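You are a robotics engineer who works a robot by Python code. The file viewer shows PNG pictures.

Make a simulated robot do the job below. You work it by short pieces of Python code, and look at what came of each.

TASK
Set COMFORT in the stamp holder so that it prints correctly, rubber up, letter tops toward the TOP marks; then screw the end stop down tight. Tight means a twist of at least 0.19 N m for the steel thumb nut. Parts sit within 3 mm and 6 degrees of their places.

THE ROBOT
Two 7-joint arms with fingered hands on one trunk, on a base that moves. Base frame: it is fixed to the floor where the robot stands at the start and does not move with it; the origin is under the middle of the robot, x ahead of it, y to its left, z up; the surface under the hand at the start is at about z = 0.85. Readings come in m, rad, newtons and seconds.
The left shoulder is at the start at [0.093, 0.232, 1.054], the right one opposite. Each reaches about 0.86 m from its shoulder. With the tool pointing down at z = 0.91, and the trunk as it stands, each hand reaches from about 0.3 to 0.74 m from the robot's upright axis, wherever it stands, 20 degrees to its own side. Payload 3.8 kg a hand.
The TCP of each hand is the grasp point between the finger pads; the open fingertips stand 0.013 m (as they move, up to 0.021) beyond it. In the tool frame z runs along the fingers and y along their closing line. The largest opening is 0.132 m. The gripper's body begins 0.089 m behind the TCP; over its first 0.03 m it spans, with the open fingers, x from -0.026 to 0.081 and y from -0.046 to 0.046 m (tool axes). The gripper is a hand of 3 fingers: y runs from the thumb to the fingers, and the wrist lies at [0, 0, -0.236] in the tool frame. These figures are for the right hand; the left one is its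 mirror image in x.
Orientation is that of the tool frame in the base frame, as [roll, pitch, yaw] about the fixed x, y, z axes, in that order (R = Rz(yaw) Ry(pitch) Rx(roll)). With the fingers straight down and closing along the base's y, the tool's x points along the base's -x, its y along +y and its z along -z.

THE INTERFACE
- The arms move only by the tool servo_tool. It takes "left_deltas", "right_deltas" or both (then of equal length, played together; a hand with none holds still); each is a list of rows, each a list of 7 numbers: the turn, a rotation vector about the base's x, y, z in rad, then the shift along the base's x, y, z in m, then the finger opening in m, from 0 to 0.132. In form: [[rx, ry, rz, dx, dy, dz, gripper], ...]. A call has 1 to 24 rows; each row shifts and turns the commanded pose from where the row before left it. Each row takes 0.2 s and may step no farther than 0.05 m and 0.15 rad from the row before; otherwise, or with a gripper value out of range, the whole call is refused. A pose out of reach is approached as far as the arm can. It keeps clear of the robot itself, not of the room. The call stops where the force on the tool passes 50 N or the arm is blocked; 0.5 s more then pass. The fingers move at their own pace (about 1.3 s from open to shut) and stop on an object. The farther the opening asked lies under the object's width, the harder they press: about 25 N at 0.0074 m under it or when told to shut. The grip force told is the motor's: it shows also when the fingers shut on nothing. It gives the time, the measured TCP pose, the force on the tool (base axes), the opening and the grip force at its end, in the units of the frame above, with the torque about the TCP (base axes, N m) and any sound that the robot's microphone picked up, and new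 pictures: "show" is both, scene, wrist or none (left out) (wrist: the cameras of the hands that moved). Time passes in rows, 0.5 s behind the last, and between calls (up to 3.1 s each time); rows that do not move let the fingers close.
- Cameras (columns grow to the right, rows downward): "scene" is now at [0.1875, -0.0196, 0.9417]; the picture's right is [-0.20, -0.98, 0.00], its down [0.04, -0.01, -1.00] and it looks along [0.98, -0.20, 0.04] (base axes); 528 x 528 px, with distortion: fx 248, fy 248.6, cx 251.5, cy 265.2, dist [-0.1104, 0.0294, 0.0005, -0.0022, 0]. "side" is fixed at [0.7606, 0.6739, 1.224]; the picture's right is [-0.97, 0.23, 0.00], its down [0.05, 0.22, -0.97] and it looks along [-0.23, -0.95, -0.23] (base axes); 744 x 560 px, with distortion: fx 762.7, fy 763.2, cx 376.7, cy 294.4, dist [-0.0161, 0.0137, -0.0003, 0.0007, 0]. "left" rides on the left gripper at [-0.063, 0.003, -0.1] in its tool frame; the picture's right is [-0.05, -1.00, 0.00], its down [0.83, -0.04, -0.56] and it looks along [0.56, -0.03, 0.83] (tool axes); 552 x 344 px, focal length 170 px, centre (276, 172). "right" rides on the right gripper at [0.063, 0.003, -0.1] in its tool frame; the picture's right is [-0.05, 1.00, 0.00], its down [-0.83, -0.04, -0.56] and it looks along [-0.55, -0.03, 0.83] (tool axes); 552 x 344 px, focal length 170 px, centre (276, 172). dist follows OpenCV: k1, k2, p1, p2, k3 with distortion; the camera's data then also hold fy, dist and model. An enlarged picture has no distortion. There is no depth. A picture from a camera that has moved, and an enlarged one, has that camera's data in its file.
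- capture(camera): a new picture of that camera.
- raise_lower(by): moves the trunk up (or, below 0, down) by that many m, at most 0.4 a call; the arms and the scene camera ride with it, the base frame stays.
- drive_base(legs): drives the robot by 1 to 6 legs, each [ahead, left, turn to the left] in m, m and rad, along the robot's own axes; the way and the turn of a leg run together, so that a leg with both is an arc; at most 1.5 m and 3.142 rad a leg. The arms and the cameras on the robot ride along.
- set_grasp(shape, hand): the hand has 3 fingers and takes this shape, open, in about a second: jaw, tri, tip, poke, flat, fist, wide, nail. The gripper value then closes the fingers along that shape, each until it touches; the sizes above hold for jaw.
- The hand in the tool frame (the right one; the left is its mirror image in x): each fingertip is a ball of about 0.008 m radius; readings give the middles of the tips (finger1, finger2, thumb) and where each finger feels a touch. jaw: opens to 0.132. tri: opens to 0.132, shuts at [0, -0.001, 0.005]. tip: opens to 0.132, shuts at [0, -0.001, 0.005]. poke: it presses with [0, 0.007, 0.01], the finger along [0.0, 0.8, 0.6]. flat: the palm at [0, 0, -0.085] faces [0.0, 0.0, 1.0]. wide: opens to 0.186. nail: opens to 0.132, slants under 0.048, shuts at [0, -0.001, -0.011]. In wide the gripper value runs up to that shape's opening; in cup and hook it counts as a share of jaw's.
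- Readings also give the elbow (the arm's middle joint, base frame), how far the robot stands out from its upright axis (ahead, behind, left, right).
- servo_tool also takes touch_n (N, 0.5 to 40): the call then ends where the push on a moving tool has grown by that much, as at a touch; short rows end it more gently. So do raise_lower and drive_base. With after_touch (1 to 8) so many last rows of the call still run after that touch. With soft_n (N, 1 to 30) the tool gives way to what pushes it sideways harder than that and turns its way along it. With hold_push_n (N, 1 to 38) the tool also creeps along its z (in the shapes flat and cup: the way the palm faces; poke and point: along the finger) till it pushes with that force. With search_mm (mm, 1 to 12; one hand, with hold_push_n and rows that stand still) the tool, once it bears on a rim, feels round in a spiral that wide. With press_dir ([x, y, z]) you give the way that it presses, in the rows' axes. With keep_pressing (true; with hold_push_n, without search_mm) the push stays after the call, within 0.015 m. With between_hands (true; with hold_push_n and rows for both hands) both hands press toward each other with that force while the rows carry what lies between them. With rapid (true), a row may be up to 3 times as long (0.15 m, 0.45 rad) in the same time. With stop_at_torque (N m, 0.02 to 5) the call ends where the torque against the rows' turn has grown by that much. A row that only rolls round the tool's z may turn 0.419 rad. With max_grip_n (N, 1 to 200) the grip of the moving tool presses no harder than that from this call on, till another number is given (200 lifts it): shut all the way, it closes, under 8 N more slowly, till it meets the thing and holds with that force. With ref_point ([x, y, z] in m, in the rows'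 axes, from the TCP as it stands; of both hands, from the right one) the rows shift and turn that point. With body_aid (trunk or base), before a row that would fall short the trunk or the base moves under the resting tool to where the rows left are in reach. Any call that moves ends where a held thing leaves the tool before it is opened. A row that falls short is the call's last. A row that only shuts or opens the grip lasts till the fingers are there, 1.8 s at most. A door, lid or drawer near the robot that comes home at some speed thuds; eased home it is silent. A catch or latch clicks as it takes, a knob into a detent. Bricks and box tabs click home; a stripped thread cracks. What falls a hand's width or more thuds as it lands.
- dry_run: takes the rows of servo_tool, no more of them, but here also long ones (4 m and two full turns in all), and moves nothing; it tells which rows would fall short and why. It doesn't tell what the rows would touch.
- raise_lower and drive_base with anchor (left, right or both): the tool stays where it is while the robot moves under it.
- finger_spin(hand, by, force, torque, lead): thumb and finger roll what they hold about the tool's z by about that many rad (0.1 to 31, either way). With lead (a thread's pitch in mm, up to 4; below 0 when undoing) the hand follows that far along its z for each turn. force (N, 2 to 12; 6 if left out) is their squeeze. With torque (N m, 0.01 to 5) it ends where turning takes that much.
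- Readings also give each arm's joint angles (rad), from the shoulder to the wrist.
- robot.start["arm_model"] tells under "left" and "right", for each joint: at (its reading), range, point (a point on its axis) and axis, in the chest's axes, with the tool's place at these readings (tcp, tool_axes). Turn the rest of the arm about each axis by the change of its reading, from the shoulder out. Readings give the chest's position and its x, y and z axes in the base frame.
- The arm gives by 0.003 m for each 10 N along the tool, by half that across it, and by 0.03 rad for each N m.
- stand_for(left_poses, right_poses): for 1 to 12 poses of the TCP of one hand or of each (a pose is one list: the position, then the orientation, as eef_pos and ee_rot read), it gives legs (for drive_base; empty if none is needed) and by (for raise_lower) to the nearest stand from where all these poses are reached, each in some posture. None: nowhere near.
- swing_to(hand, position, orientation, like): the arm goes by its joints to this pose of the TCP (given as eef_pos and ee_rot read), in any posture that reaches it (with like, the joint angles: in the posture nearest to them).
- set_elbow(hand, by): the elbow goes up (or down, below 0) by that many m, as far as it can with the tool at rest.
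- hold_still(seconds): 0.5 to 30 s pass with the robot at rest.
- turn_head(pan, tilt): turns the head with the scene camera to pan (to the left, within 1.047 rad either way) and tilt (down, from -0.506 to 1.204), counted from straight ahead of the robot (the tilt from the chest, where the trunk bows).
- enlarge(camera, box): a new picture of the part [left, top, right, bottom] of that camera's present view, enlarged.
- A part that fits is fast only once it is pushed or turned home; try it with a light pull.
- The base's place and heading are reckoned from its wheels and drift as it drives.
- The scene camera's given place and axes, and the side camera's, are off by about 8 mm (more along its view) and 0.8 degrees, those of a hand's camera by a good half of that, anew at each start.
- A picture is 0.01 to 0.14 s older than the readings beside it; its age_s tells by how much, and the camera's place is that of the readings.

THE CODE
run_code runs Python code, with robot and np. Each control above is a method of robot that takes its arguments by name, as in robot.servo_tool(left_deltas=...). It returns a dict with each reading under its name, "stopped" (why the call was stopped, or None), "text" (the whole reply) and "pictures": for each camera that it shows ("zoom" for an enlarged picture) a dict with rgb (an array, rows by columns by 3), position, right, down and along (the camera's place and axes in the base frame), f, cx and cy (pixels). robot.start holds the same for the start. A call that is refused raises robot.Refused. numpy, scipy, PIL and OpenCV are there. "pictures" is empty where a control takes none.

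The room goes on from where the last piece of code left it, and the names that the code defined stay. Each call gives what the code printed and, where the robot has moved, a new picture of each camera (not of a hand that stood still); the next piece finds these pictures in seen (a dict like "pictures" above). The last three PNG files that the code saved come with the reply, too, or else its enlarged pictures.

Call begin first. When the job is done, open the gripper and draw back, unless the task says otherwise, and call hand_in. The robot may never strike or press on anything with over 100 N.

Request:
begin()

```text
The code runs in /workdir/runs/start0.
t: 0.0
left_eef_pos: [0.4917, 0.1226, 1.1025]
left_ee_rot: [-3.141, 0.001, -3.139]
left_contact_force: [-0.3, 0.1, 0.0]
left_ft_torque: [-0.01, 0.01, -0.02]
left_width: 0.1319
left_grip_force: 0.0
left_shape: jaw
left_fingertips: [[-0.0124, 0.0743, 0.0049], [0.0124, 0.0739, 0.0045], [-0.0004, -0.0749, 0.0044]]
left_joint angles: [2.571, 1.04, -1.333, 1.461, 2.075, -1.929, 2.663]
left_elbow: [0.3428, 0.3542, 1.2212]
right_eef_pos: [0.4223, -0.2712, 1.1447]
right_ee_rot: [3.142, 0.0, 3.142]
right_contact_force: [-0.2, 0.2, -0.3]
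right_ft_torque: [-0.01, -0.03, 0.0]
right_width: 0.132
right_grip_force: 0.1
right_shape: jaw
right_fingertips: [[0.0114, 0.0738, 0.0055], [-0.0119, 0.0739, 0.0044], [0.0, -0.0741, 0.0043]]
right_joint angles: [2.906, 1.457, -1.656, 1.649, 2.22, -2.011, -0.693]
right_elbow: [0.2342, -0.4546, 1.2372]
trunk travel left (down, up): [-0.339, 0.142]
robot x, y, heading: [-0.0011, -0.0014, 0.001]
stands out: [0.579, 0.28, 0.422, 0.529]
chest position: [0.0496, 0.001, 1.0378]
chest axes: [[0.8667, 0.0, -0.4987], [0.0, 1.0, 0.0], [0.4987, 0.0, 0.8667]]
head pan, tilt: [-0.197, -0.038]
at 0 s; pictures: scene, right, left, side
```

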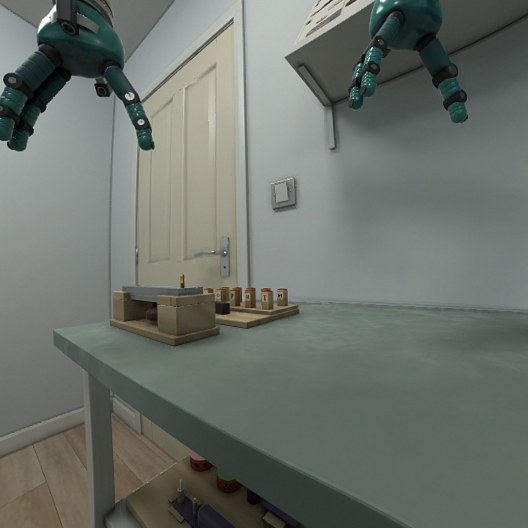

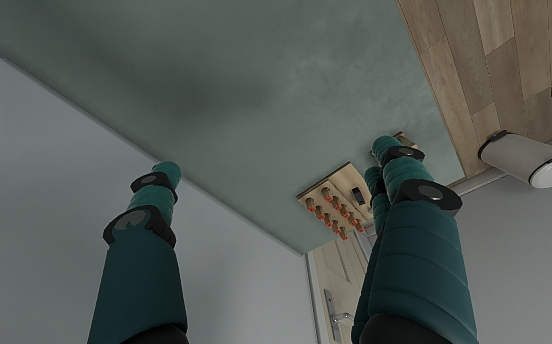

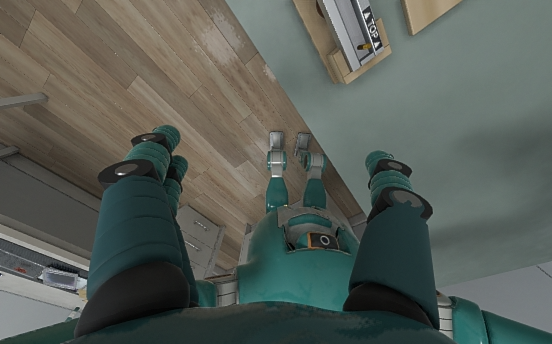

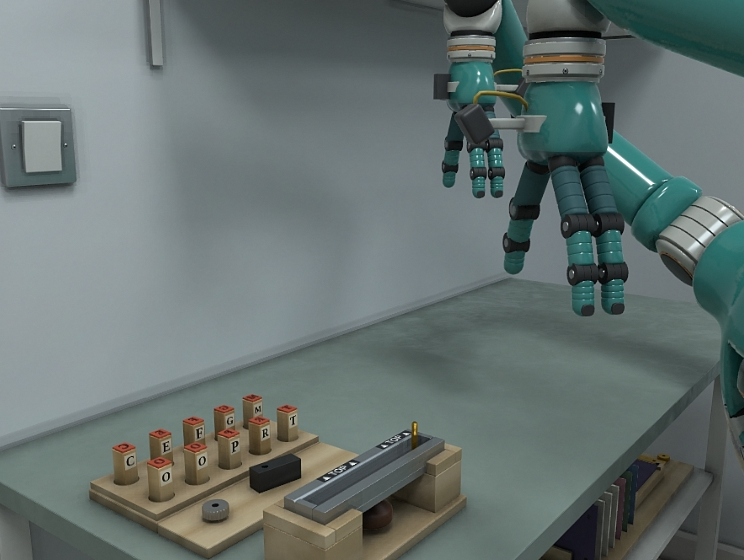

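```python
import numpy as np, json
print(robot.start.keys())
for k,v in robot.start['pictures'].items():
    print(k,{a:(b if a!='rgb' else b.shape) for a,b in v.items()})
print(robot.start['arm_model'])
from PIL import Image
r=robot.enlarge(camera='side',box=[80,370,330,560]); Image.fromarray(r['pictures']['zoom']['rgb']).save('a.png')
print(r['text'])
r=robot.enlarge(camera='side',box=[250,390,480,560]); Image.fromarray(r['pictures']['zoom']['rgb']).save('b.png')
r=robot.enlarge(camera='scene',box=[100,250,310,360]); Image.fromarray(r['pictures']['zoom']['rgb']).save('c.png')
```

```text
dict_keys(['stopped', 'text', 't', 'left_eef_pos', 'left_ee_rot', 'left_contact_force', 'left_ft_torque', 'left_width', 'left_grip_force', 'left_shape', 'left_fingertips', 'left_joint angles', 'left_elbow', 'right_eef_pos', 'right_ee_rot', 'right_contact_force', 'right_ft_torque', 'right_width', 'right_grip_force', 'right_shape', 'right_fingertips', 'right_joint angles', 'right_elbow', 'trunk travel left (down, up)', 'robot x, y, heading', 'stands out', 'chest position', 'chest axes', 'head pan, tilt', 'pictures', 'arm_model'])
scene {'position': array([ 0.1875, -0.0196,  0.9417]), 'right': array([-0.1968, -0.9804,  0.    ]), 'down': array([ 0.0372, -0.0075, -0.9993]), 'along': array([ 0.9797, -0.1966,  0.038 ]), 'f': 248.0, 'cx': 251.5, 'cy': 265.2, 'fy': 248.6, 'dist': array([-0.1104,  0.0294,  0.0005, -0.0022,  0.    ]), 'model': 'radial', 'age_s': 0.033, 'rgb': (528, 528, 3)}
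right {'position': array([ 0.3599, -0.2667,  1.2453]), 'right': array([5.000e-02, 9.988e-01, 4.000e-04]), 'down': array([ 0.831 , -0.0418,  0.5547]), 'along': array([ 0.554 , -0.0273, -0.832 ]), 'f': 170.5, 'cx': 276.0, 'cy': 172.0, 'age_s': 0.038, 'rgb': (344, 552, 3)}
left {'position': array([0.5548, 0.1259, 1.2023]), 'right': array([ 5.270e-02, -9.986e-01,  6.000e-04]), 'down': array([-0.8305, -0.0435,  0.5554]), 'along': array([-0.5546, -0.0297, -0.8317]), 'f': 170.5, 'cx': 276.0, 'cy': 172.0, 'age_s': 0.017, 'rgb': (344, 552, 3)}
side {'position': array([0.7606, 0.6739, 1.224 ]), 'right': array([-0.9729,  0.2311,  0.    ]), 'down': array([ 0.0526,  0.2215, -0.9737]), 'along': array([-0.225 , -0.9474, -0.2276]), 'f': 762.7, 'cx': 376.7, 'cy': 294.4, 'fy': 763.2, 'dist': array([-0.0161,  0.0137, -0.0003,  0.0007,  0.    ]), 'model': 'radial', 'age_s': 0.084, 'rgb': (560, 744, 3)}
{'left': {'at': [2.57104, 1.04022, -1.33361, 1.46171, 2.07485, -1.92946, 2.66337], 'range': [[-1.15192, 2.96706], [-0.40143, 2.56563], [-2.56563, 2.56563], [0.03491, 2.51327], [-2.86234, 2.86234], [-2.00713, 2.00713], [-3.00197, 3.00197]], 'point': [[0.02, 0.1739, 0.0], [0.031, 0.2318, 0.0359], [0.0696, 0.2764, 0.1126], [0.1642, 0.3541, 0.3044], [0.1943, 0.2914, 0.3759], [0.2346, 0.1233, 0.4811], [0.2621, 0.1233, 0.4335]], 'axis': [[0.0, -0.9553, -0.2955], [-0.8416, -0.1596, 0.5159], [-0.3987, -0.4607, -0.793], [0.9037, -0.05, -0.4253], [-0.1988, 0.8307, -0.52], [-0.7686, -0.4614, -0.4432], [-0.4996, 0.0002, 0.8663]], 'slides': [False, False, False, False, False, False, False], 'tcp': [0.3527, 0.1233, 0.2764], 'tool_axes': [[-0.8663, -0.0012, -0.4996], [-0.001, 1.0, -0.0008], [0.4996, -0.0002, -0.8663]]}, 'right': {'at': [2.90545, 1.45718, -1.65667, 1.64986, 2.21936, -2.00992, -0.69202], 'range':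 [[-1.15192, 2.96706], [-0.40143, 2.56563], [-2.56563, 2.56563], [0.03491, 2.51327], [-2.86234, 2.86234], [-2.00713, 2.00713], [-3.00197, 3.00197]], 'point': [[0.02, -0.1739, 0.0], [0.0248, -0.231, 0.0384], [0.0339, -0.3045, 0.1007], [0.0639, -0.4569, 0.267], [0.0948, -0.4115, 0.3502], [0.1532, -0.2705, 0.4831], [0.1806, -0.2705, 0.4355]], 'axis': [[0.0, -0.9553, 0.2955], [0.9722, -0.0691, -0.2235], [0.094, -0.7593, 0.6439], [-0.9503, 0.1244, 0.2854], [0.2884, 0.6967, 0.6568], [0.6674, -0.6381, 0.3839], [0.4987, 0.0003, -0.8668]], 'slides': [False, False, False, False, False, False, False], 'tcp': [0.2711, -0.2704, 0.2783], 'tool_axes': [[-0.8667, 0.0, -0.4987], [-0.0001, 1.0, 0.0002], [0.4987, 0.0003, -0.8668]]}}
2.96 times; it has an f, cx and cy of its own
at 0 s; pictures: a.png, b.png, c.png
```

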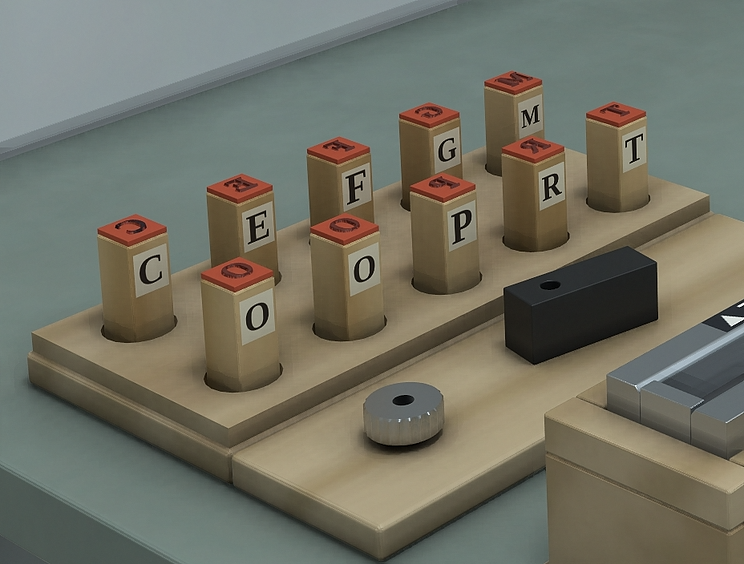

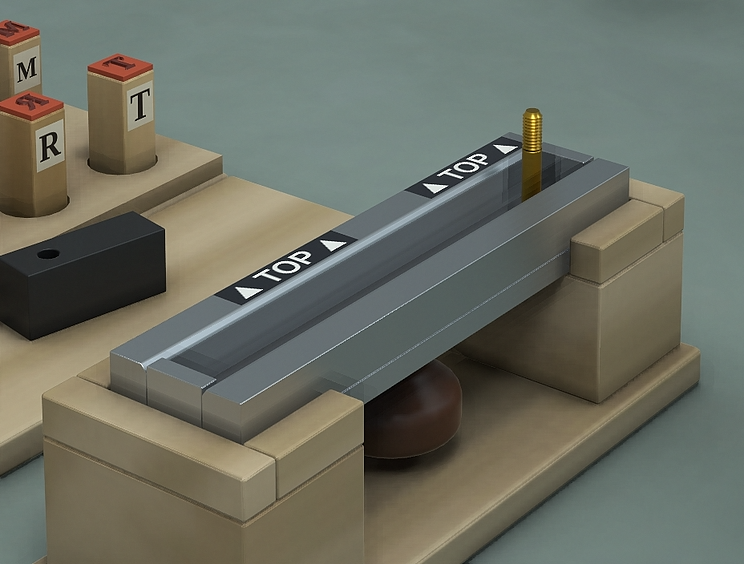

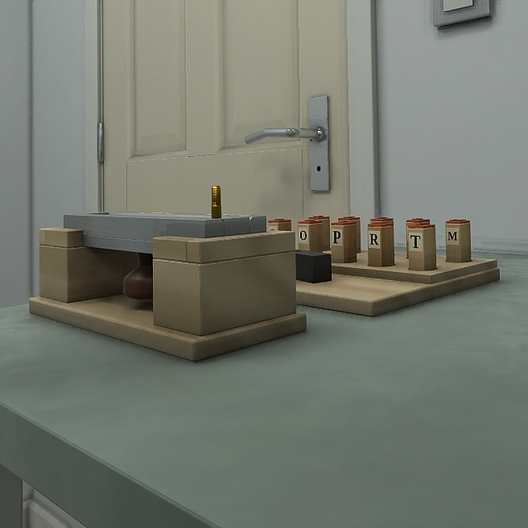

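```python
import cv2
from scipy.spatial.transform import Rotation as Rot
np.set_printoptions(precision=4,suppress=True,linewidth=150)
def ray(p,u,v):
    fy=p.get('fy',p['f'])
    if 'dist' in p and p.get('dist') is not None:
        K=np.array([[p['f'],0,p['cx']],[0,fy,p['cy']],[0,0,1]])
        x,y=cv2.undistortPoints(np.array([[[u,v]]],float),K,np.array(p['dist'],float))[0,0]
    else:
        x=(u-p['cx'])/p['f'];y=(v-p['cy'])/fy
    d=np.array(p['along'])+x*np.array(p['right'])+y*np.array(p['down'])
    return np.array(p['position'],float),d/np.linalg.norm(d)
def atz(p,u,v,z):
    o,d=ray(p,u,v);return o+d*(z-o[2])/d[2]
def tri(*obs):
    A=np.zeros((3,3));b=np.zeros(3);rs=[]
    for p,u,v in obs:
        o,d=ray(p,u,v);M=np.eye(3)-np.outer(d,d);A+=M;b+=M@o;rs.append((o,M))
    x=np.linalg.solve(A,b)
    return x,[round(float(np.linalg.norm(M@(x-o))),4) for o,M in rs]
def proj(p,X):
    d=np.array(X)-p['position'];z=d@p['along'];x=d@p['right']/z;y=d@p['down']/z
    if 'dist' in p and p.get('dist') is not None:
        k1,k2,p1,p2,k3=p['dist'];r2=x*x+y*y;s=1+k1*r2+k2*r2*r2+k3*r2**3
        x,y=x*s+2*p1*x*y+p2*(r2+2*x*x),y*s+p1*(r2+2*y*y)+2*p2*x*y
    return np.array([p['cx']+p['f']*x,p['cy']+p.get('fy',p['f'])*y])
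def zoom(cam,box,name=None):
    r=robot.enlarge(camera=cam,box=[int(b) for b in box]);p=r['pictures']['zoom']
    if name: Image.fromarray(p['rgb']).save(name)
    return p
za=zoom('side',[80,370,330,560]);zb=zoom('side',[250,390,480,560]);zc=zoom('scene',[100,250,310,360])
print({a:b for a,b in za.items() if a!='rgb'})
P0=robot.start['pictures']
print('stud top',tri((zb,533,110),(zc,216,186)))
print('T top',tri((za,616,114),(zc,420,222)))
print('M top',tri((za,514,79),(zc,458,221)))
print('stud top',tri((zb,533,110),(P0['left'],358,47)))
zl=zoom('left',[280,0,480,124],'a.png')
zr=zoom('right',[280,120,440,250],'b.png')
```

```text
{'position': array([0.7606, 0.6739, 1.224 ]), 'right': array([-0.9729,  0.2311,  0.    ]), 'down': array([ 0.0526,  0.2215, -0.9737]), 'along': array([-0.225 , -0.9474, -0.2276]), 'f': 2254.3, 'cx': 881.5, 'cy': -223.5, 'age_s': 0.084}
stud top (array([0.5655, 0.0101, 0.9389]), [0.003, 0.003])
T top (array([ 0.6714, -0.1454,  0.9058]), [0.0063, 0.0063])
M top (array([ 0.7067, -0.1908,  0.9052]), [0.0051, 0.0051])
stud top (array([0.5707, 0.0262, 0.943 ]), [0.0009, 0.0009])
at 0 s; pictures: a.png, b.png
```

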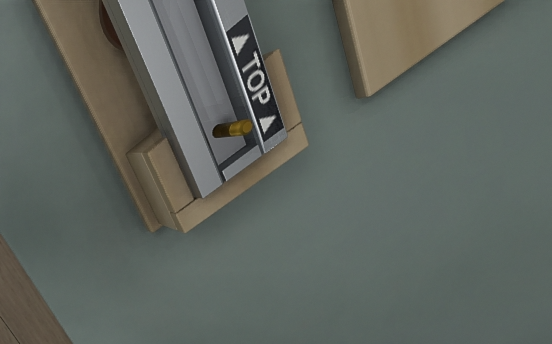

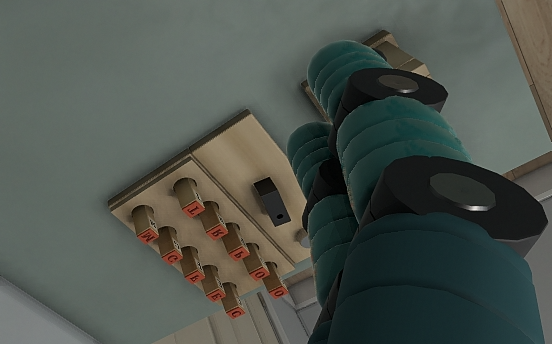

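```python
S=P0['scene'];L=P0['left'];Rr=P0['right'];D=P0['side']
for uv in [(53,330),(110,366),(250,441),(400,523)]: print('edge scene',atz(S,*uv,0.85))
for uv in [(222,0),(310,130),(365,215)]: print('edge left',atz(L,*uv,0.85))
for uv in [(397,0),(465,177)]: print('edge right',atz(Rr,*uv,0.85))
print('tray corner',atz(zl,367,97,0.855), atz(zr,247,110,0.855), atz(zr,108,203,0.86))
print('holder',[atz(zl,*uv,0.92) for uv in [(200,197),(285,135),(118,0),(243,0)]])
print([atz(zb,*uv,0.92) for uv in [(110,352),(241,404),(629,167),(510,133)]])
for n,uv in dict(C=(132,228),E=(239,186),F=(338,149),G=(429,114),M=(514,79),O1=(237,273),O2=(345,227),P=(443,186),R=(533,150),T=(616,114)).items(): print(n,atz(za,*uv,0.905))
print('nut',atz(za,403,400,0.87),'stop',atz(za,549,285,0.88))
```

```text
edge scene [0.6292 0.2243 0.85  ]
edge scene [0.4511 0.0719 0.85  ]
edge scene [ 0.3183 -0.0452  0.85  ]
edge scene [ 0.2604 -0.0905  0.85  ]
edge left [0.6222 0.2095 0.85  ]
edge left [0.4313 0.0465 0.85  ]
edge left [ 0.1795 -0.1605  0.85  ]
edge right [ 0.2892 -0.0611  0.85  ]
edge right [0.6672 0.2563 0.85  ]
tray corner [ 0.5968 -0.0909  0.855 ] [ 0.5964 -0.0849  0.855 ] [ 0.7088 -0.2222  0.86  ]
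holder [array([0.5449, 0.0159, 0.92  ]), array([ 0.5727, -0.0176,  0.92  ]), array([0.6152, 0.0732, 0.92  ]), array([0.618 , 0.0194, 0.92  ])]
[array([0.7028, 0.1006, 0.92  ]), array([0.6748, 0.1341, 0.92  ]), array([0.5386, 0.0227, 0.92  ]), array([ 0.5664, -0.0101,  0.92  ])]
C [ 0.8429 -0.0657  0.905 ]
E [ 0.8094 -0.0935  0.905 ]
F [ 0.7756 -0.1197  0.905 ]
G [ 0.7419 -0.1468  0.905 ]
M [ 0.7078 -0.1768  0.905 ]
O1 [ 0.8073 -0.0222  0.905 ]
O2 [ 0.7735 -0.0501  0.905 ]
P [ 0.7399 -0.077   0.905 ]
R [ 0.7066 -0.1024  0.905 ]
T [ 0.673  -0.1304  0.905 ]
nut [0.7578 0.0077 0.87  ] stop [ 0.707  -0.0426  0.88  ]
at 0 s; pictures: none, as the robot has not moved
```

```python
print('bracket bottom',tri((S,333,148),(D,157,68)))
print('switch',tri((S,282,192),(D,41,146)))
ang=np.radians(40);U=np.array([np.cos(ang),np.sin(ang),0]);N=np.array([np.sin(ang),-np.cos(ang),0]);Z=np.array([0,0,1.])
def un(X): return np.array([X@U,X@N,X[2]])
b=tri((S,333,148),(D,157,68))[0];print(un(b))
print('back edge',un(atz(D,250,368,0.85)),un(atz(Rr,150,152,0.85)))
# shelf: intersect rays with the plane u=const of the bracket
for uv in [(330,105),(298,66),(287,58)]:
    o,d=ray(S,*uv); t=(b@U-o@U)/(d@U); print(uv,un(o+t*d))
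def Rdown(yawdeg): # tool pointing down, rotated by yaw from the start pose
    return Rot.from_euler('z',yawdeg,degrees=True)*Rot.from_euler('xyz',[np.pi,0,np.pi])
def pose(p,R): return list(map(float,p))+list(map(float,R.as_euler('xyz')))
pts=[(0.8429,-0.0657,0.90),(0.7078,-0.1768,0.90),(0.68,0.11,0.93),(0.565,0.015,0.94),(0.8429,-0.0657,1.0),(0.565,0.015,1.02)]
r=robot.stand_for(right_poses=[pose(p,Rdown(40)) for p in pts]);print(r['text'])
zoom('side',[110,435,230,510],'a.png');zoom('side',[190,385,310,460],'b.png');zoom('scene',[0,300,264,528],'c.png')
```

```text
bracket bottom (array([ 0.7959, -0.3771,  1.2914]), [0.0082, 0.0082])
switch (array([ 0.9255, -0.2657,  1.1975]), [0.0064, 0.0064])
[0.3673 0.8005 1.2914]
back edge [0.2431 0.7884 0.85  ] [0.0305 0.8111 0.85  ]
(330, 105) [0.3673 0.8002 1.4353]
(298, 66) [0.3673 0.604  1.4197]
(287, 58) [0.3673 0.554  1.4024]
legs: [[0.3, 0.225, 0.0]]
by: 0.0
at 0 s; pictures: scene, side, a.png, b.png, c.png
```

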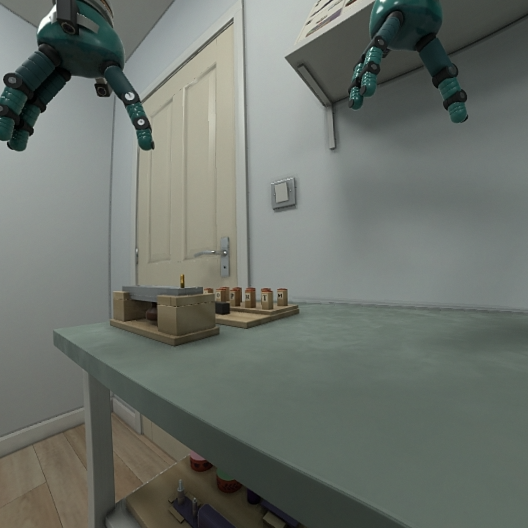

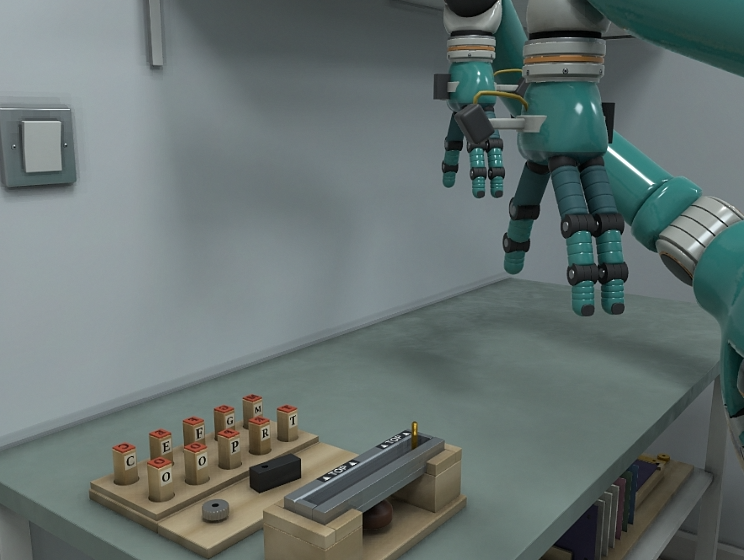

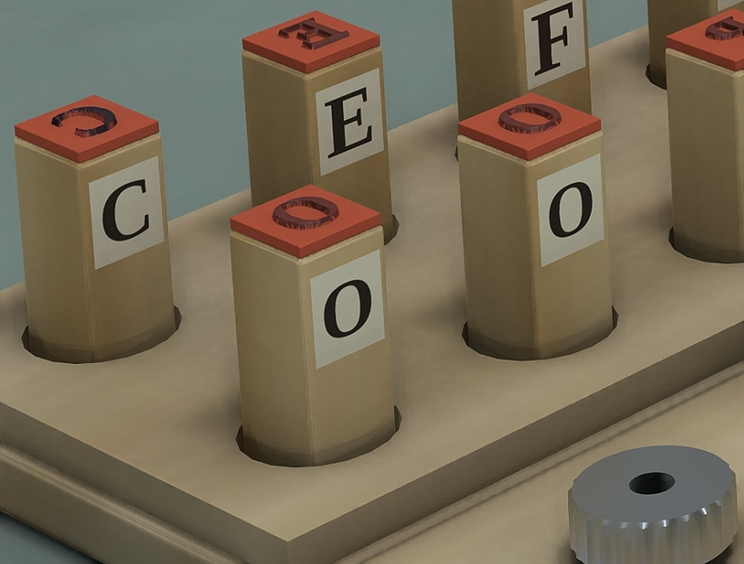

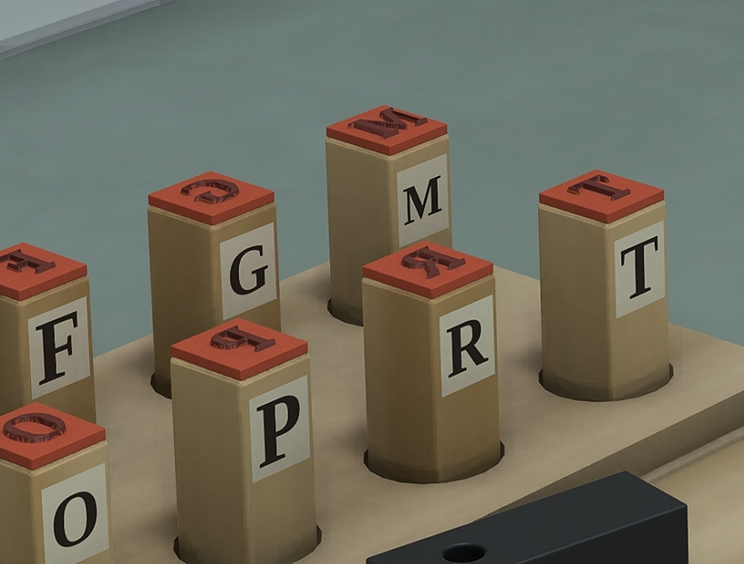

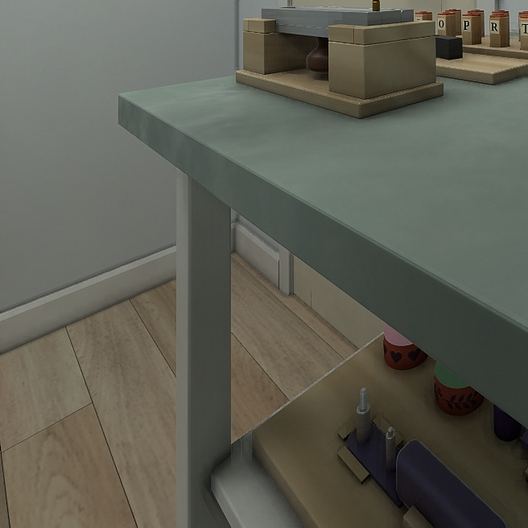

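```python
print('bin',atz(Rr,490,150,0.0),atz(Rr,540,170,0.3))
print('wall floor',atz(S,0,455,0),atz(S,85,420,0))
r=robot.drive_base(legs=[[0.24,0.205,0]]);print(r['text'])
```

```text
bin [1.0625 1.4318 0.    ] [1.0613 1.4478 0.3   ]
wall floor [1.6255 1.0246 0.    ] [1.8892 0.7345 0.    ]
t: 2.5
left_eef_pos: [0.7316, 0.3241, 1.1029]
left_ee_rot: [-3.141, 0.003, -3.137]
left_contact_force: [-0.7, -0.5, 0.4]
left_ft_torque: [0.02, 0.0, -0.01]
left_width: 0.1319
left_grip_force: 0.0
left_shape: jaw
left_fingertips: [[-0.0124, 0.0743, 0.0049], [0.0124, 0.0739, 0.0045], [-0.0004, -0.0749, 0.0044]]
left_joint angles: [2.571, 1.04, -1.333, 1.461, 2.075, -1.929, 2.663]
left_elbow: [0.5817, 0.5563, 1.2198]
right_eef_pos: [0.6631, -0.0688, 1.144]
right_ee_rot: [3.139, -0.001, -3.139]
right_contact_force: [-0.9, -0.3, 0.4]
right_ft_torque: [0.03, -0.02, 0.01]
right_width: 0.132
right_grip_force: 0.0
right_shape: jaw
right_fingertips: [[0.0114, 0.0738, 0.0055], [-0.0119, 0.0739, 0.0044], [0.0, -0.0741, 0.0043]]
right_joint angles: [2.906, 1.457, -1.656, 1.649, 2.22, -2.011, -0.693]
right_elbow: [0.478, -0.255, 1.2366]
trunk travel left (down, up): [-0.339, 0.142]
robot x, y, heading: [0.24, 0.1995, 0.005]
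stands out: [0.578, 0.28, 0.421, 0.53]
chest position: [0.2891, 0.1996, 1.0397]
chest axes: [[0.8671, 0.0037, -0.4981], [-0.0037, 1.0, 0.0008], [0.4981, 0.0011, 0.8671]]
head pan, tilt: [-0.199, -0.038]
at 3 s; pictures: scene, right, left, side
```

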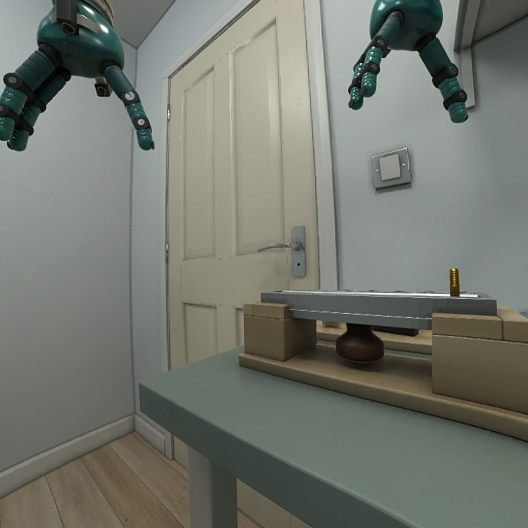

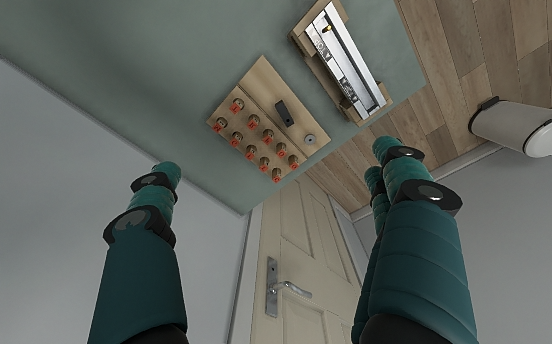

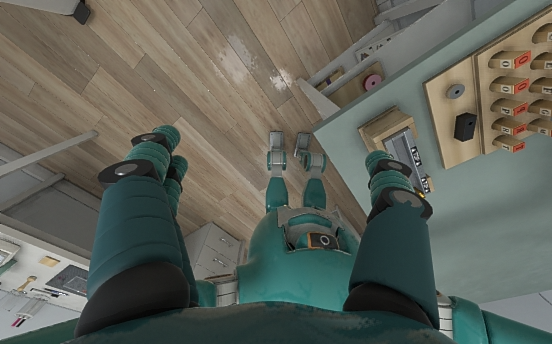

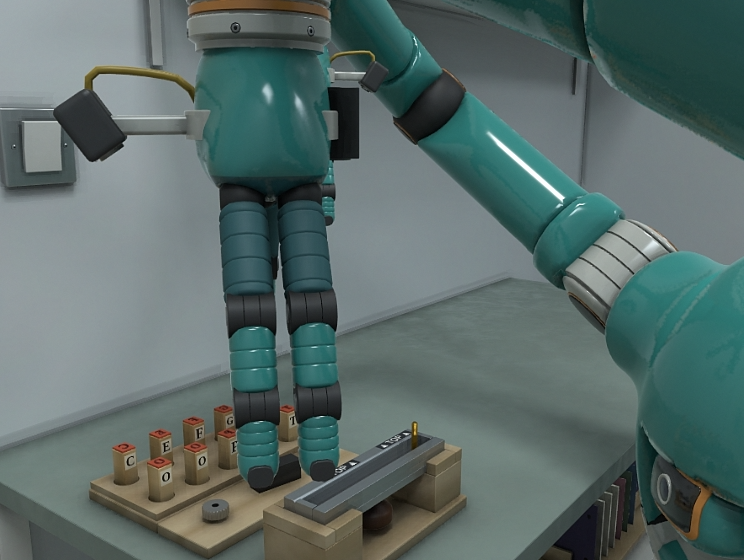

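```python
state={}
def upd(r):
    for k,v in r.items():
        if k not in('pictures','text'): state[k]=v
    return r
upd(r)
def cur(h='right'):
    return np.array(state[h+'_eef_pos'],float),Rot.from_euler('xyz',state[h+'_ee_rot'])
def W(u,n,z): return u*U+n*N+z*Z
grip={'right':0.132,'left':0.132}
def rows_to(p,R=None,h='right',g=None,step=0.03,rstep=0.12,nmin=1,p0=None,R0=None):
    if p0 is None: p0,R0=cur(h)
    if R is None: R=R0
    if g is None: g=grip[h]
    dp=np.array(p)-p0;rv=(R*R0.inv()).as_rotvec()
    n=max(nmin,int(np.ceil(np.linalg.norm(dp)/step)),int(np.ceil(np.linalg.norm(rv)/rstep)))
    return [list(map(float,np.r_[rv/n,dp/n,g]))]*n
def brief(r,h='right'):
    p,R=cur(h)
    print(f"t={r.get('t')} {h} un={un(p)} dR={np.degrees((R*Rdown(40).inv()).as_rotvec()).round(2)} F={un(np.array(r[h+'_contact_force'])).round(1)} T={un(np.array(r[h+'_ft_torque'])).round(3)} w={r[h+'_width']} gf={r[h+'_grip_force']} stop={r['stopped']}")
def servo(rows,h='right',quiet=False,**kw):
    r=None
    for i in range(0,len(rows),24):
        r=upd(robot.servo_tool(**{h+'_deltas':rows[i:i+24]},**kw))
        grip[h]=rows[i:i+24][-1][6]
        if r['stopped']: break
    if not quiet: brief(r,h)
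    return r
def move(p,R=None,h='right',g=None,step=0.03,rstep=0.12,quiet=False,**kw):
    return servo(rows_to(p,R,h,g,step,rstep),h,quiet,**kw)
print(un(cur()[0]),un(cur('left')[0]))
print(robot.dry_run(right_deltas=rows_to(W(0.47,0.48,1.03),Rdown(40)))['text'])
print(robot.dry_run(left_deltas=rows_to([0.86,0.30,1.03],Rdown(0),'left'))['text'])
r=upd(robot.turn_head(pan=-0.62,tilt=0.0))
```

```text
[0.4637 0.4789 1.144 ] [0.7688 0.222  1.1029]
every row is in reach
right fingertips at the last pose, as now bent (base frame): [[0.612, -0.016, 1.025], [0.631, -0.001, 1.025], [0.717, -0.123, 1.027]]
every row is in reach
left fingertips at the last pose, as now bent (base frame): [[0.873, 0.376, 1.024], [0.849, 0.376, 1.024], [0.861, 0.227, 1.025]]
at 4 s; pictures: scene, side
```

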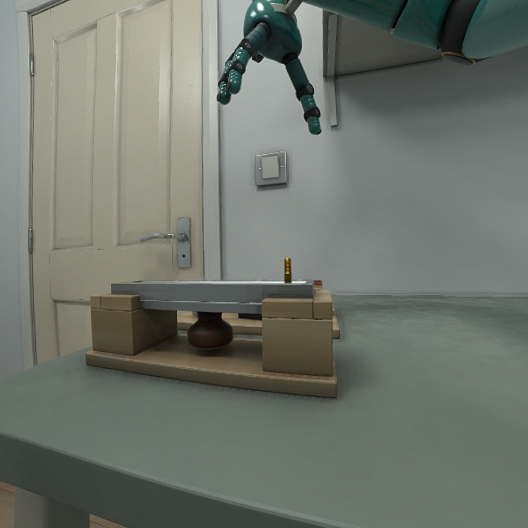

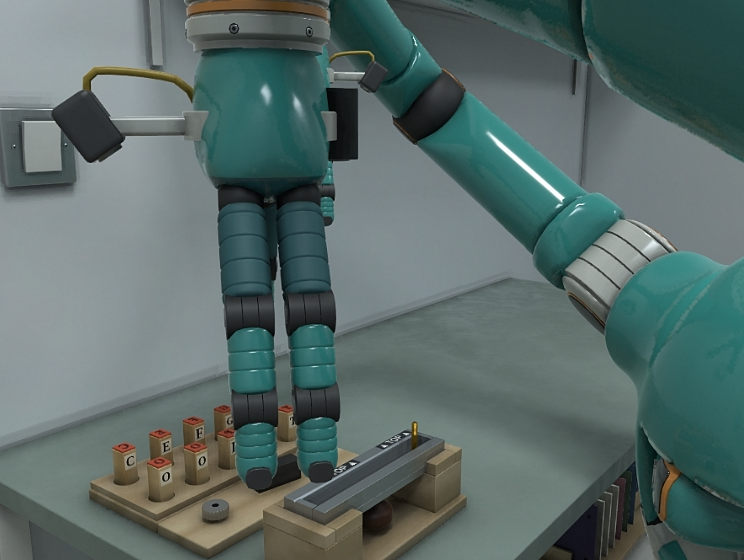

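```python
r=move([0.86,0.30,1.07],Rdown(0),'left')
r=move(W(0.52,0.54,0.99),Rdown(40));print(r['text'])
views=[]
def snap(cam='right',h='right'):
    p=robot.capture(camera=cam)['pictures'][cam];p['tcp']=cur(h);return p
pc=snap();print({a:b for a,b in pc.items() if a!='rgb'})
```

```text
t=5.2 left un=[0.8534 0.3232 1.0724] dR=[ -0.13   0.08 -39.74] F=[-0.6  0.1 -0.2] T=[ 0.01  -0.043 -0.03 ] w=0.1319 gf=0.2 stop=None
t=6.9 right un=[0.5205 0.5401 0.9916] dR=[-0.14  0.11  0.2 ] F=[0.3 0.5 0.4] T=[-0.063  0.013  0.01 ] w=0.132 gf=0.1 stop=None
t: 6.9
left_eef_pos: [0.8613, 0.3014, 1.0724]
left_ee_rot: [-3.139, 0.002, -3.136]
left_contact_force: [-0.6, -0.3, 0.4]
left_ft_torque: [0.03, -0.02, -0.02]
left_width: 0.1319
left_grip_force: 0.0
left_shape: jaw
left_fingertips: [[-0.0124, 0.0743, 0.0049], [0.0124, 0.0739, 0.0045], [-0.0004, -0.0749, 0.0044]]
left_joint angles: [2.522, 0.679, -1.468, 0.74, 1.904, -1.908, 2.224]
left_elbow: [0.6241, 0.4477, 1.2021]
right_eef_pos: [0.7459, -0.0792, 0.9916]
right_ee_rot: [-3.141, -0.003, -2.44]
right_contact_force: [0.6, -0.2, 0.4]
right_ft_torque: [-0.04, -0.05, 0.01]
right_width: 0.132
right_grip_force: 0.1
right_shape: jaw
right_fingertips: [[0.0114, 0.0738, 0.0055], [-0.0119, 0.0739, 0.0044], [0.0, -0.0741, 0.0043]]
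right_joint angles: [2.478, 1.468, -1.613, 1.726, 1.979, -1.695, -1.492]
right_elbow: [0.5196, -0.2649, 1.1787]
right joints allow a turn about the tool's z of: [4.538, -1.571]
trunk travel left (down, up): [-0.339, 0.142]
robot x, y, heading: [0.2404, 0.1999, 0.005]
stands out: [0.707, 0.28, 0.314, 0.543]
chest position: [0.2886, 0.201, 1.0402]
chest axes: [[0.8679, 0.0033, -0.4968], [-0.0038, 1.0, -0.0001], [0.4968, 0.002, 0.8679]]
head pan, tilt: [-0.6, -0.002]
{'position': array([ 0.697 , -0.1171,  1.0901]), 'right': array([-0.6053,  0.796 , -0.0025]), 'down': array([0.6622, 0.5052, 0.5533]), 'along': array([ 0.4417,  0.3332, -0.8329]), 'f': 170.5, 'cx': 276.0, 'cy': 172.0, 'age_s': 0.034, 'tcp': (array([ 0.7459, -0.0792,  0.9916]), Rotation.from_matrix(array([[-0.7638, -0.6454, -0.0019],
                            [-0.6454,  0.7638, -0.0024],
                            [ 0.003 , -0.0006, -1.    ]])))}
at 7 s; pictures: scene, right, left, side
```

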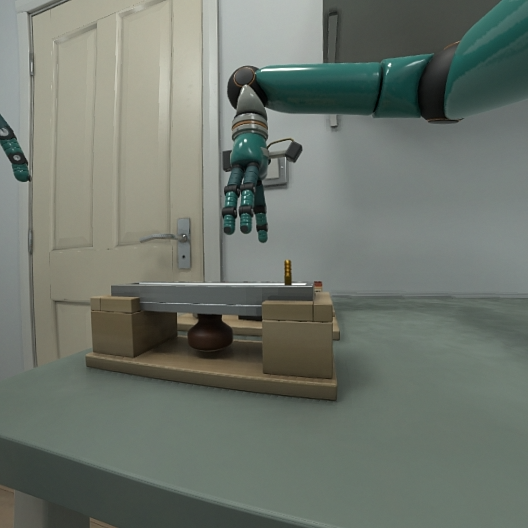

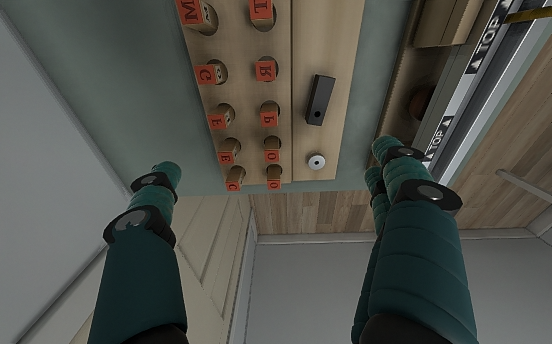

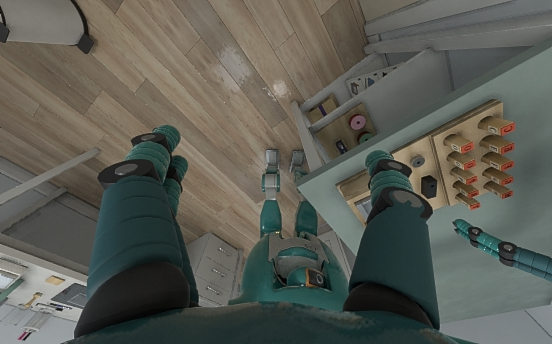

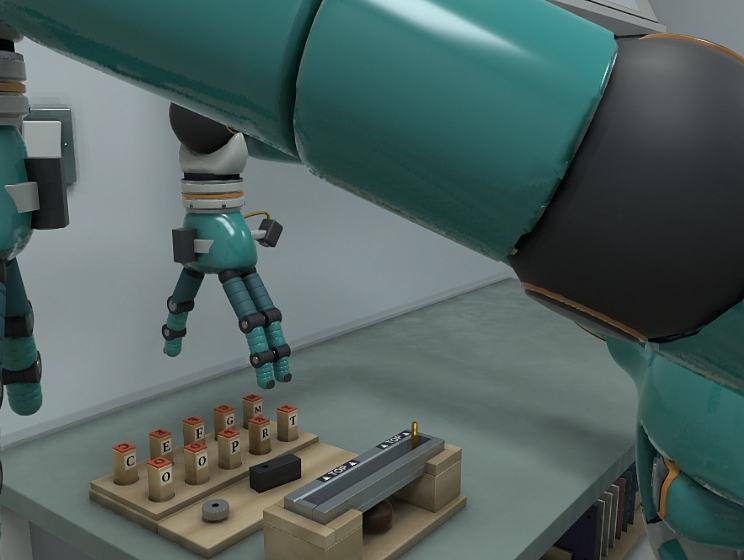

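```python
import time
def mosaic(cam,box,k=4,h='right'):
    # stitch enlarged tiles to one pinhole picture, k times the camera's resolution
    base=robot.capture(camera=cam)['pictures'][cam]
    H,Wd=base['rgb'].shape[:2];tw,th=int(Wd/k),int(H/k)
    x0,y0,x1,y1=box
    f=base['f']*k;cx=(base['cx']-x0)*k;cy=(base['cy']-y0)*k
    out=np.zeros((int((y1-y0)*k),int((x1-x0)*k),3),np.uint8)
    xs=np.linspace(x0,max(x0,x1-tw),max(1,int(np.ceil((x1-x0-4)/(tw-4))))).astype(int)
    ys=np.linspace(y0,max(y0,y1-th),max(1,int(np.ceil((y1-y0-4)/(th-4))))).astype(int)
    for x in xs:
        for y in ys:
            x=min(x,Wd-tw);y=min(y,H-th)
            z=zoom(cam,[x,y,x+tw,y+th]);s=f/z['f']
            M=np.array([[s,0,cx-s*z['cx']],[0,s,cy-s*z['cy']]])
            w=cv2.warpAffine(z['rgb'],M,out.shape[1::-1],flags=cv2.INTER_LINEAR,borderMode=cv2.BORDER_REPLICATE)
            m=cv2.warpAffine(np.ones(z['rgb'].shape[:2],np.uint8),M,out.shape[1::-1],flags=cv2.INTER_NEAREST)>0
            out[m]=w[m]
    p={a:base[a] for a in('position','right','down','along')}
    p.update(f=f,cx=cx,cy=cy,rgb=out,tcp=cur(cam) if cam in('left','right') else None,cam=cam)
    return p
def projv(p,X):
    d=X-p['position'];z=d@p['along']
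    return np.stack([p['cx']+p['f']*(d@p['right'])/z,p['cy']+p['f']*(d@p['down'])/z],-1)
def ortho(p,u0,u1,n0,n1,z,res=0.0002,grid=0.01,name=None):
    # seen from the table's front: +u to the left, +n up
    us=np.arange(u1,u0,-res);ns=np.arange(n1,n0,-res)
    uu,nn=np.meshgrid(us,ns)
    X=uu[...,None]*U+nn[...,None]*N+z*Z
    q=projv(p,X).astype(np.float32)
    im=cv2.remap(p['rgb'],q[...,0],q[...,1],cv2.INTER_CUBIC)
    im=np.clip(255*(im/255.)**0.75,0,255).astype(np.uint8)
    if grid:
        for g in np.arange(np.ceil(u0/grid)*grid,u1,grid):
            x=int(round((u1-g)/res));cv2.line(im,(x,0),(x,8),(255,255,0),1);cv2.putText(im,f'{g*1000:.0f}',(x-12,20),0,0.35,(255,255,0),1)
            for g2 in np.arange(np.ceil(n0/grid)*grid,n1,grid):
                y=int(round((n1-g2)/res));cv2.circle(im,(x,y),1,(0,255,255),-1)
        for g in np.arange(np.ceil(n0/grid)*grid,n1,grid):
            y=int(round((n1-g)/res));cv2.line(im,(0,y),(8,y),(255,255,0),1);cv2.putText(im,f'{g*1000:.0f}',(10,y+4),0,0.35,(255,255,0),1)
    if name: Image.fromarray(im).save(name)
    return im
t0=time.time()
m1=mosaic('right',[165,0,365,200],4);print(time.time()-t0)
Image.fromarray(m1['rgb']).save('a.png')
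ortho(m1,0.40,0.64,0.46,0.63,0.905,0.00025,name='b.png')
```

```text
4.037609338760376
at 7 s; pictures: a.png, b.png
```

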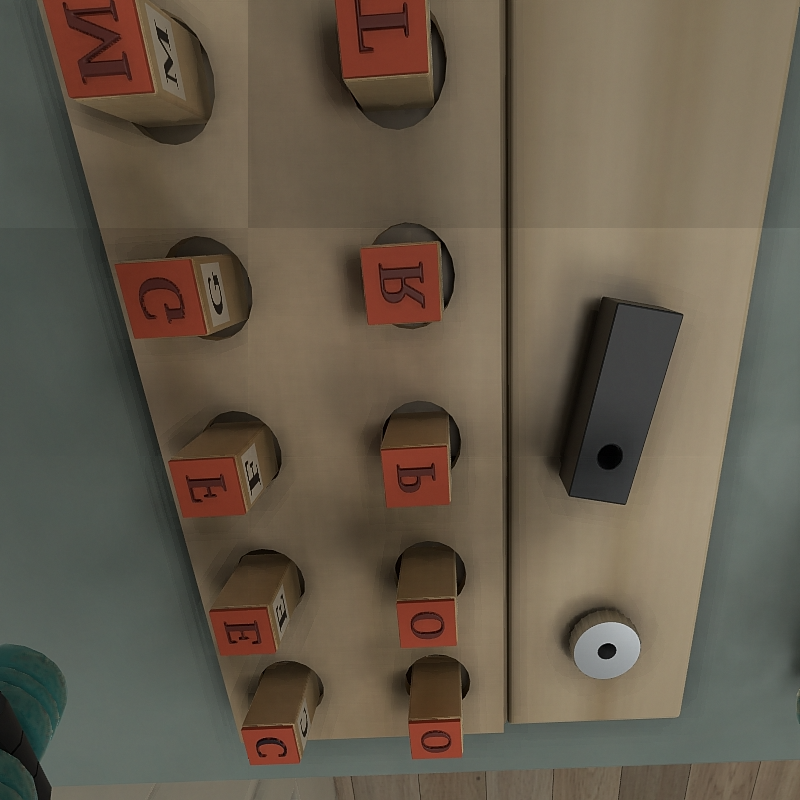

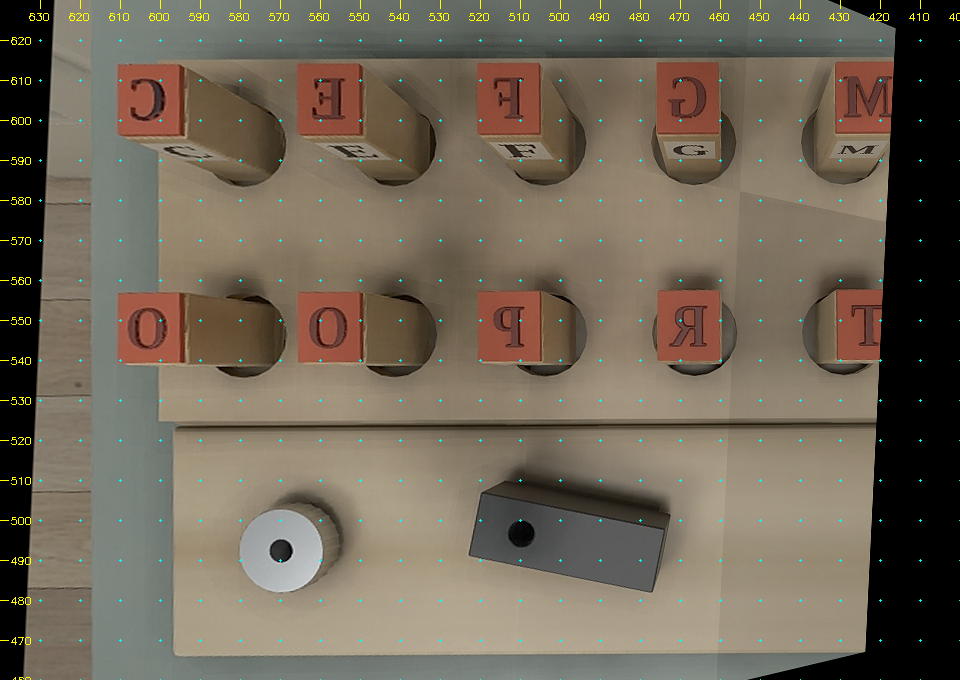

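```python
from scipy import ndimage as ndi
names=['C','E','F','G','M','O1','O2','P','R','T']
est={n:W(0.602-0.0445*(i%5),0.605 if i<5 else 0.548,0.905) for i,n in enumerate(names)}
def redblobs(p):
    im=p['rgb'].astype(float);r_,g_,b_=im[...,0],im[...,1],im[...,2]
    m=(r_>1.75*g_)&(r_>1.75*b_)&(r_>35)
    m=ndi.binary_fill_holes(ndi.binary_closing(m,iterations=2));m=ndi.binary_opening(m,iterations=1)
    lab,n=ndi.label(m);out=[]
    for i in range(1,n+1):
        mm=lab==i
        if mm.sum()<300: continue
        ys,xs=np.nonzero(mm)
        if xs.min()<4 or ys.min()<4 or xs.max()>m.shape[1]-5 or ys.max()>m.shape[0]-5: continue
        hull=cv2.convexHull(np.c_[xs,ys].astype(np.int32));M=cv2.moments(hull)
        out.append((M['m10']/M['m00'],M['m01']/M['m00'],M['m00'],hull[:,0,:]))
    return out
def boxfor(pts,cam='right',mar=14):
    b=robot.capture(camera=cam)['pictures'][cam];H,Wd=b['rgb'].shape[:2]
    q=np.array([proj(b,x) for x in pts])
    x0,y0=np.maximum(q.min(0)-mar,0).astype(int);x1,y1=np.minimum(q.max(0)+mar,[Wd,H]).astype(int)
    return [int(x0),int(y0),int(x1),int(y1)]
views=[m1]
for yaw,pos in [(40,W(0.47,0.57,0.97)),(100,W(0.50,0.54,0.99)),(-50,W(0.51,0.57,0.99)),(-140,W(0.54,0.56,0.99))]:
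    rows=rows_to(pos,Rdown(yaw))
    d=robot.dry_run(right_deltas=[list(np.r_[np.sum(np.array(rows)[:,:6],0),0.132])])['text']
    print(yaw,d)
    if not d.startswith('every'): continue
    move(pos,Rdown(yaw));upd(robot.hold_still(seconds=0.5))
    views.append(mosaic('right',boxfor(list(est.values())),4))
for i,v in enumerate(views):
    print(i,[(un(atz(v,b[0],b[1],0.905))[:2]*1000).round(1).tolist() for b in redblobs(v)])
```

```text
40 every row is in reach
right fingertips at the last pose, as now bent (base frame): [[0.669, -0.087, 0.964], [0.687, -0.071, 0.964], [0.773, -0.194, 0.965]]
t=7.9 right un=[0.469  0.5696 0.9668] dR=[ 0.01 -0.07  0.14] F=[-0.4  0.7 -1. ] T=[-0.026  0.031  0.   ] w=0.132 gf=0.0 stop=None
100 every row is in reach
right fingertips at the last pose, as now bent (base frame): [[0.659, -0.118, 0.987], [0.655, -0.094, 0.986], [0.804, -0.081, 0.988]]
t=10.6 right un=[0.4981 0.5395 0.9922] dR=[ 0.05  0.15 59.84] F=[-0.3 -0.8  0.3] T=[ 0.014 -0.001  0.02 ] w=0.132 gf=0.0 stop=None
-50 every row is in reach
right fingertips at the last pose, as now bent (base frame): [[0.807, -0.053, 0.984], [0.823, -0.071, 0.984], [0.701, -0.158, 0.985]]
t=15.8 right un=[0.5121 0.571  0.9885] dR=[ -0.22   0.15 -90.11] F=[ 0.6 -0.4 -0.2] T=[0.008 0.006 0.02 ] w=0.132 gf=0.1 stop=None
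-140 every row is in reach
right fingertips at the last pose, as now bent (base frame): [[0.83, -0.132, 0.986], [0.811, -0.147, 0.986], [0.725, -0.025, 0.986]]
t=19.4 right un=[0.5397 0.5603 0.9918] dR=[  0.32   0.46 179.82] F=[ 0.3 -0.9  0. ] T=[ 0.023  0.019 -0.01 ] w=0.132 gf=0.1 stop=None
0 [[467.6, 548.8], [468.0, 605.5], [512.4, 548.6], [512.6, 605.4], [557.2, 548.4], [557.3, 605.2], [602.0, 548.2], [602.0, 605.1]]
1 [[422.4, 547.8], [422.7, 605.3], [467.6, 547.5], [467.8, 605.0], [513.0, 547.3], [513.1, 604.7], [558.4, 547.1], [558.4, 604.5], [603.4, 546.8], [603.2, 604.2]]
2 [[468.0, 603.1], [513.0, 602.8], [467.7, 545.5], [557.9, 602.6], [512.8, 545.4], [602.8, 602.4], [557.8, 545.2], [602.7, 545.1]]
3 [[596.8, 546.5], [551.9, 546.7], [506.8, 546.8], [462.1, 546.9], [597.0, 603.7], [552.1, 603.8], [507.1, 603.9], [462.2, 603.9], [417.5, 604.0]]
4 [[597.2, 601.2], [552.4, 601.4], [552.2, 544.3], [507.5, 601.5], [507.5, 544.5], [462.4, 601.5], [462.4, 544.7], [417.8, 601.8], [417.9, 544.8]]
at 20 s; pictures: scene, right, side, 062_zoom.png, 063_zoom.png, 064_zoom.png
```

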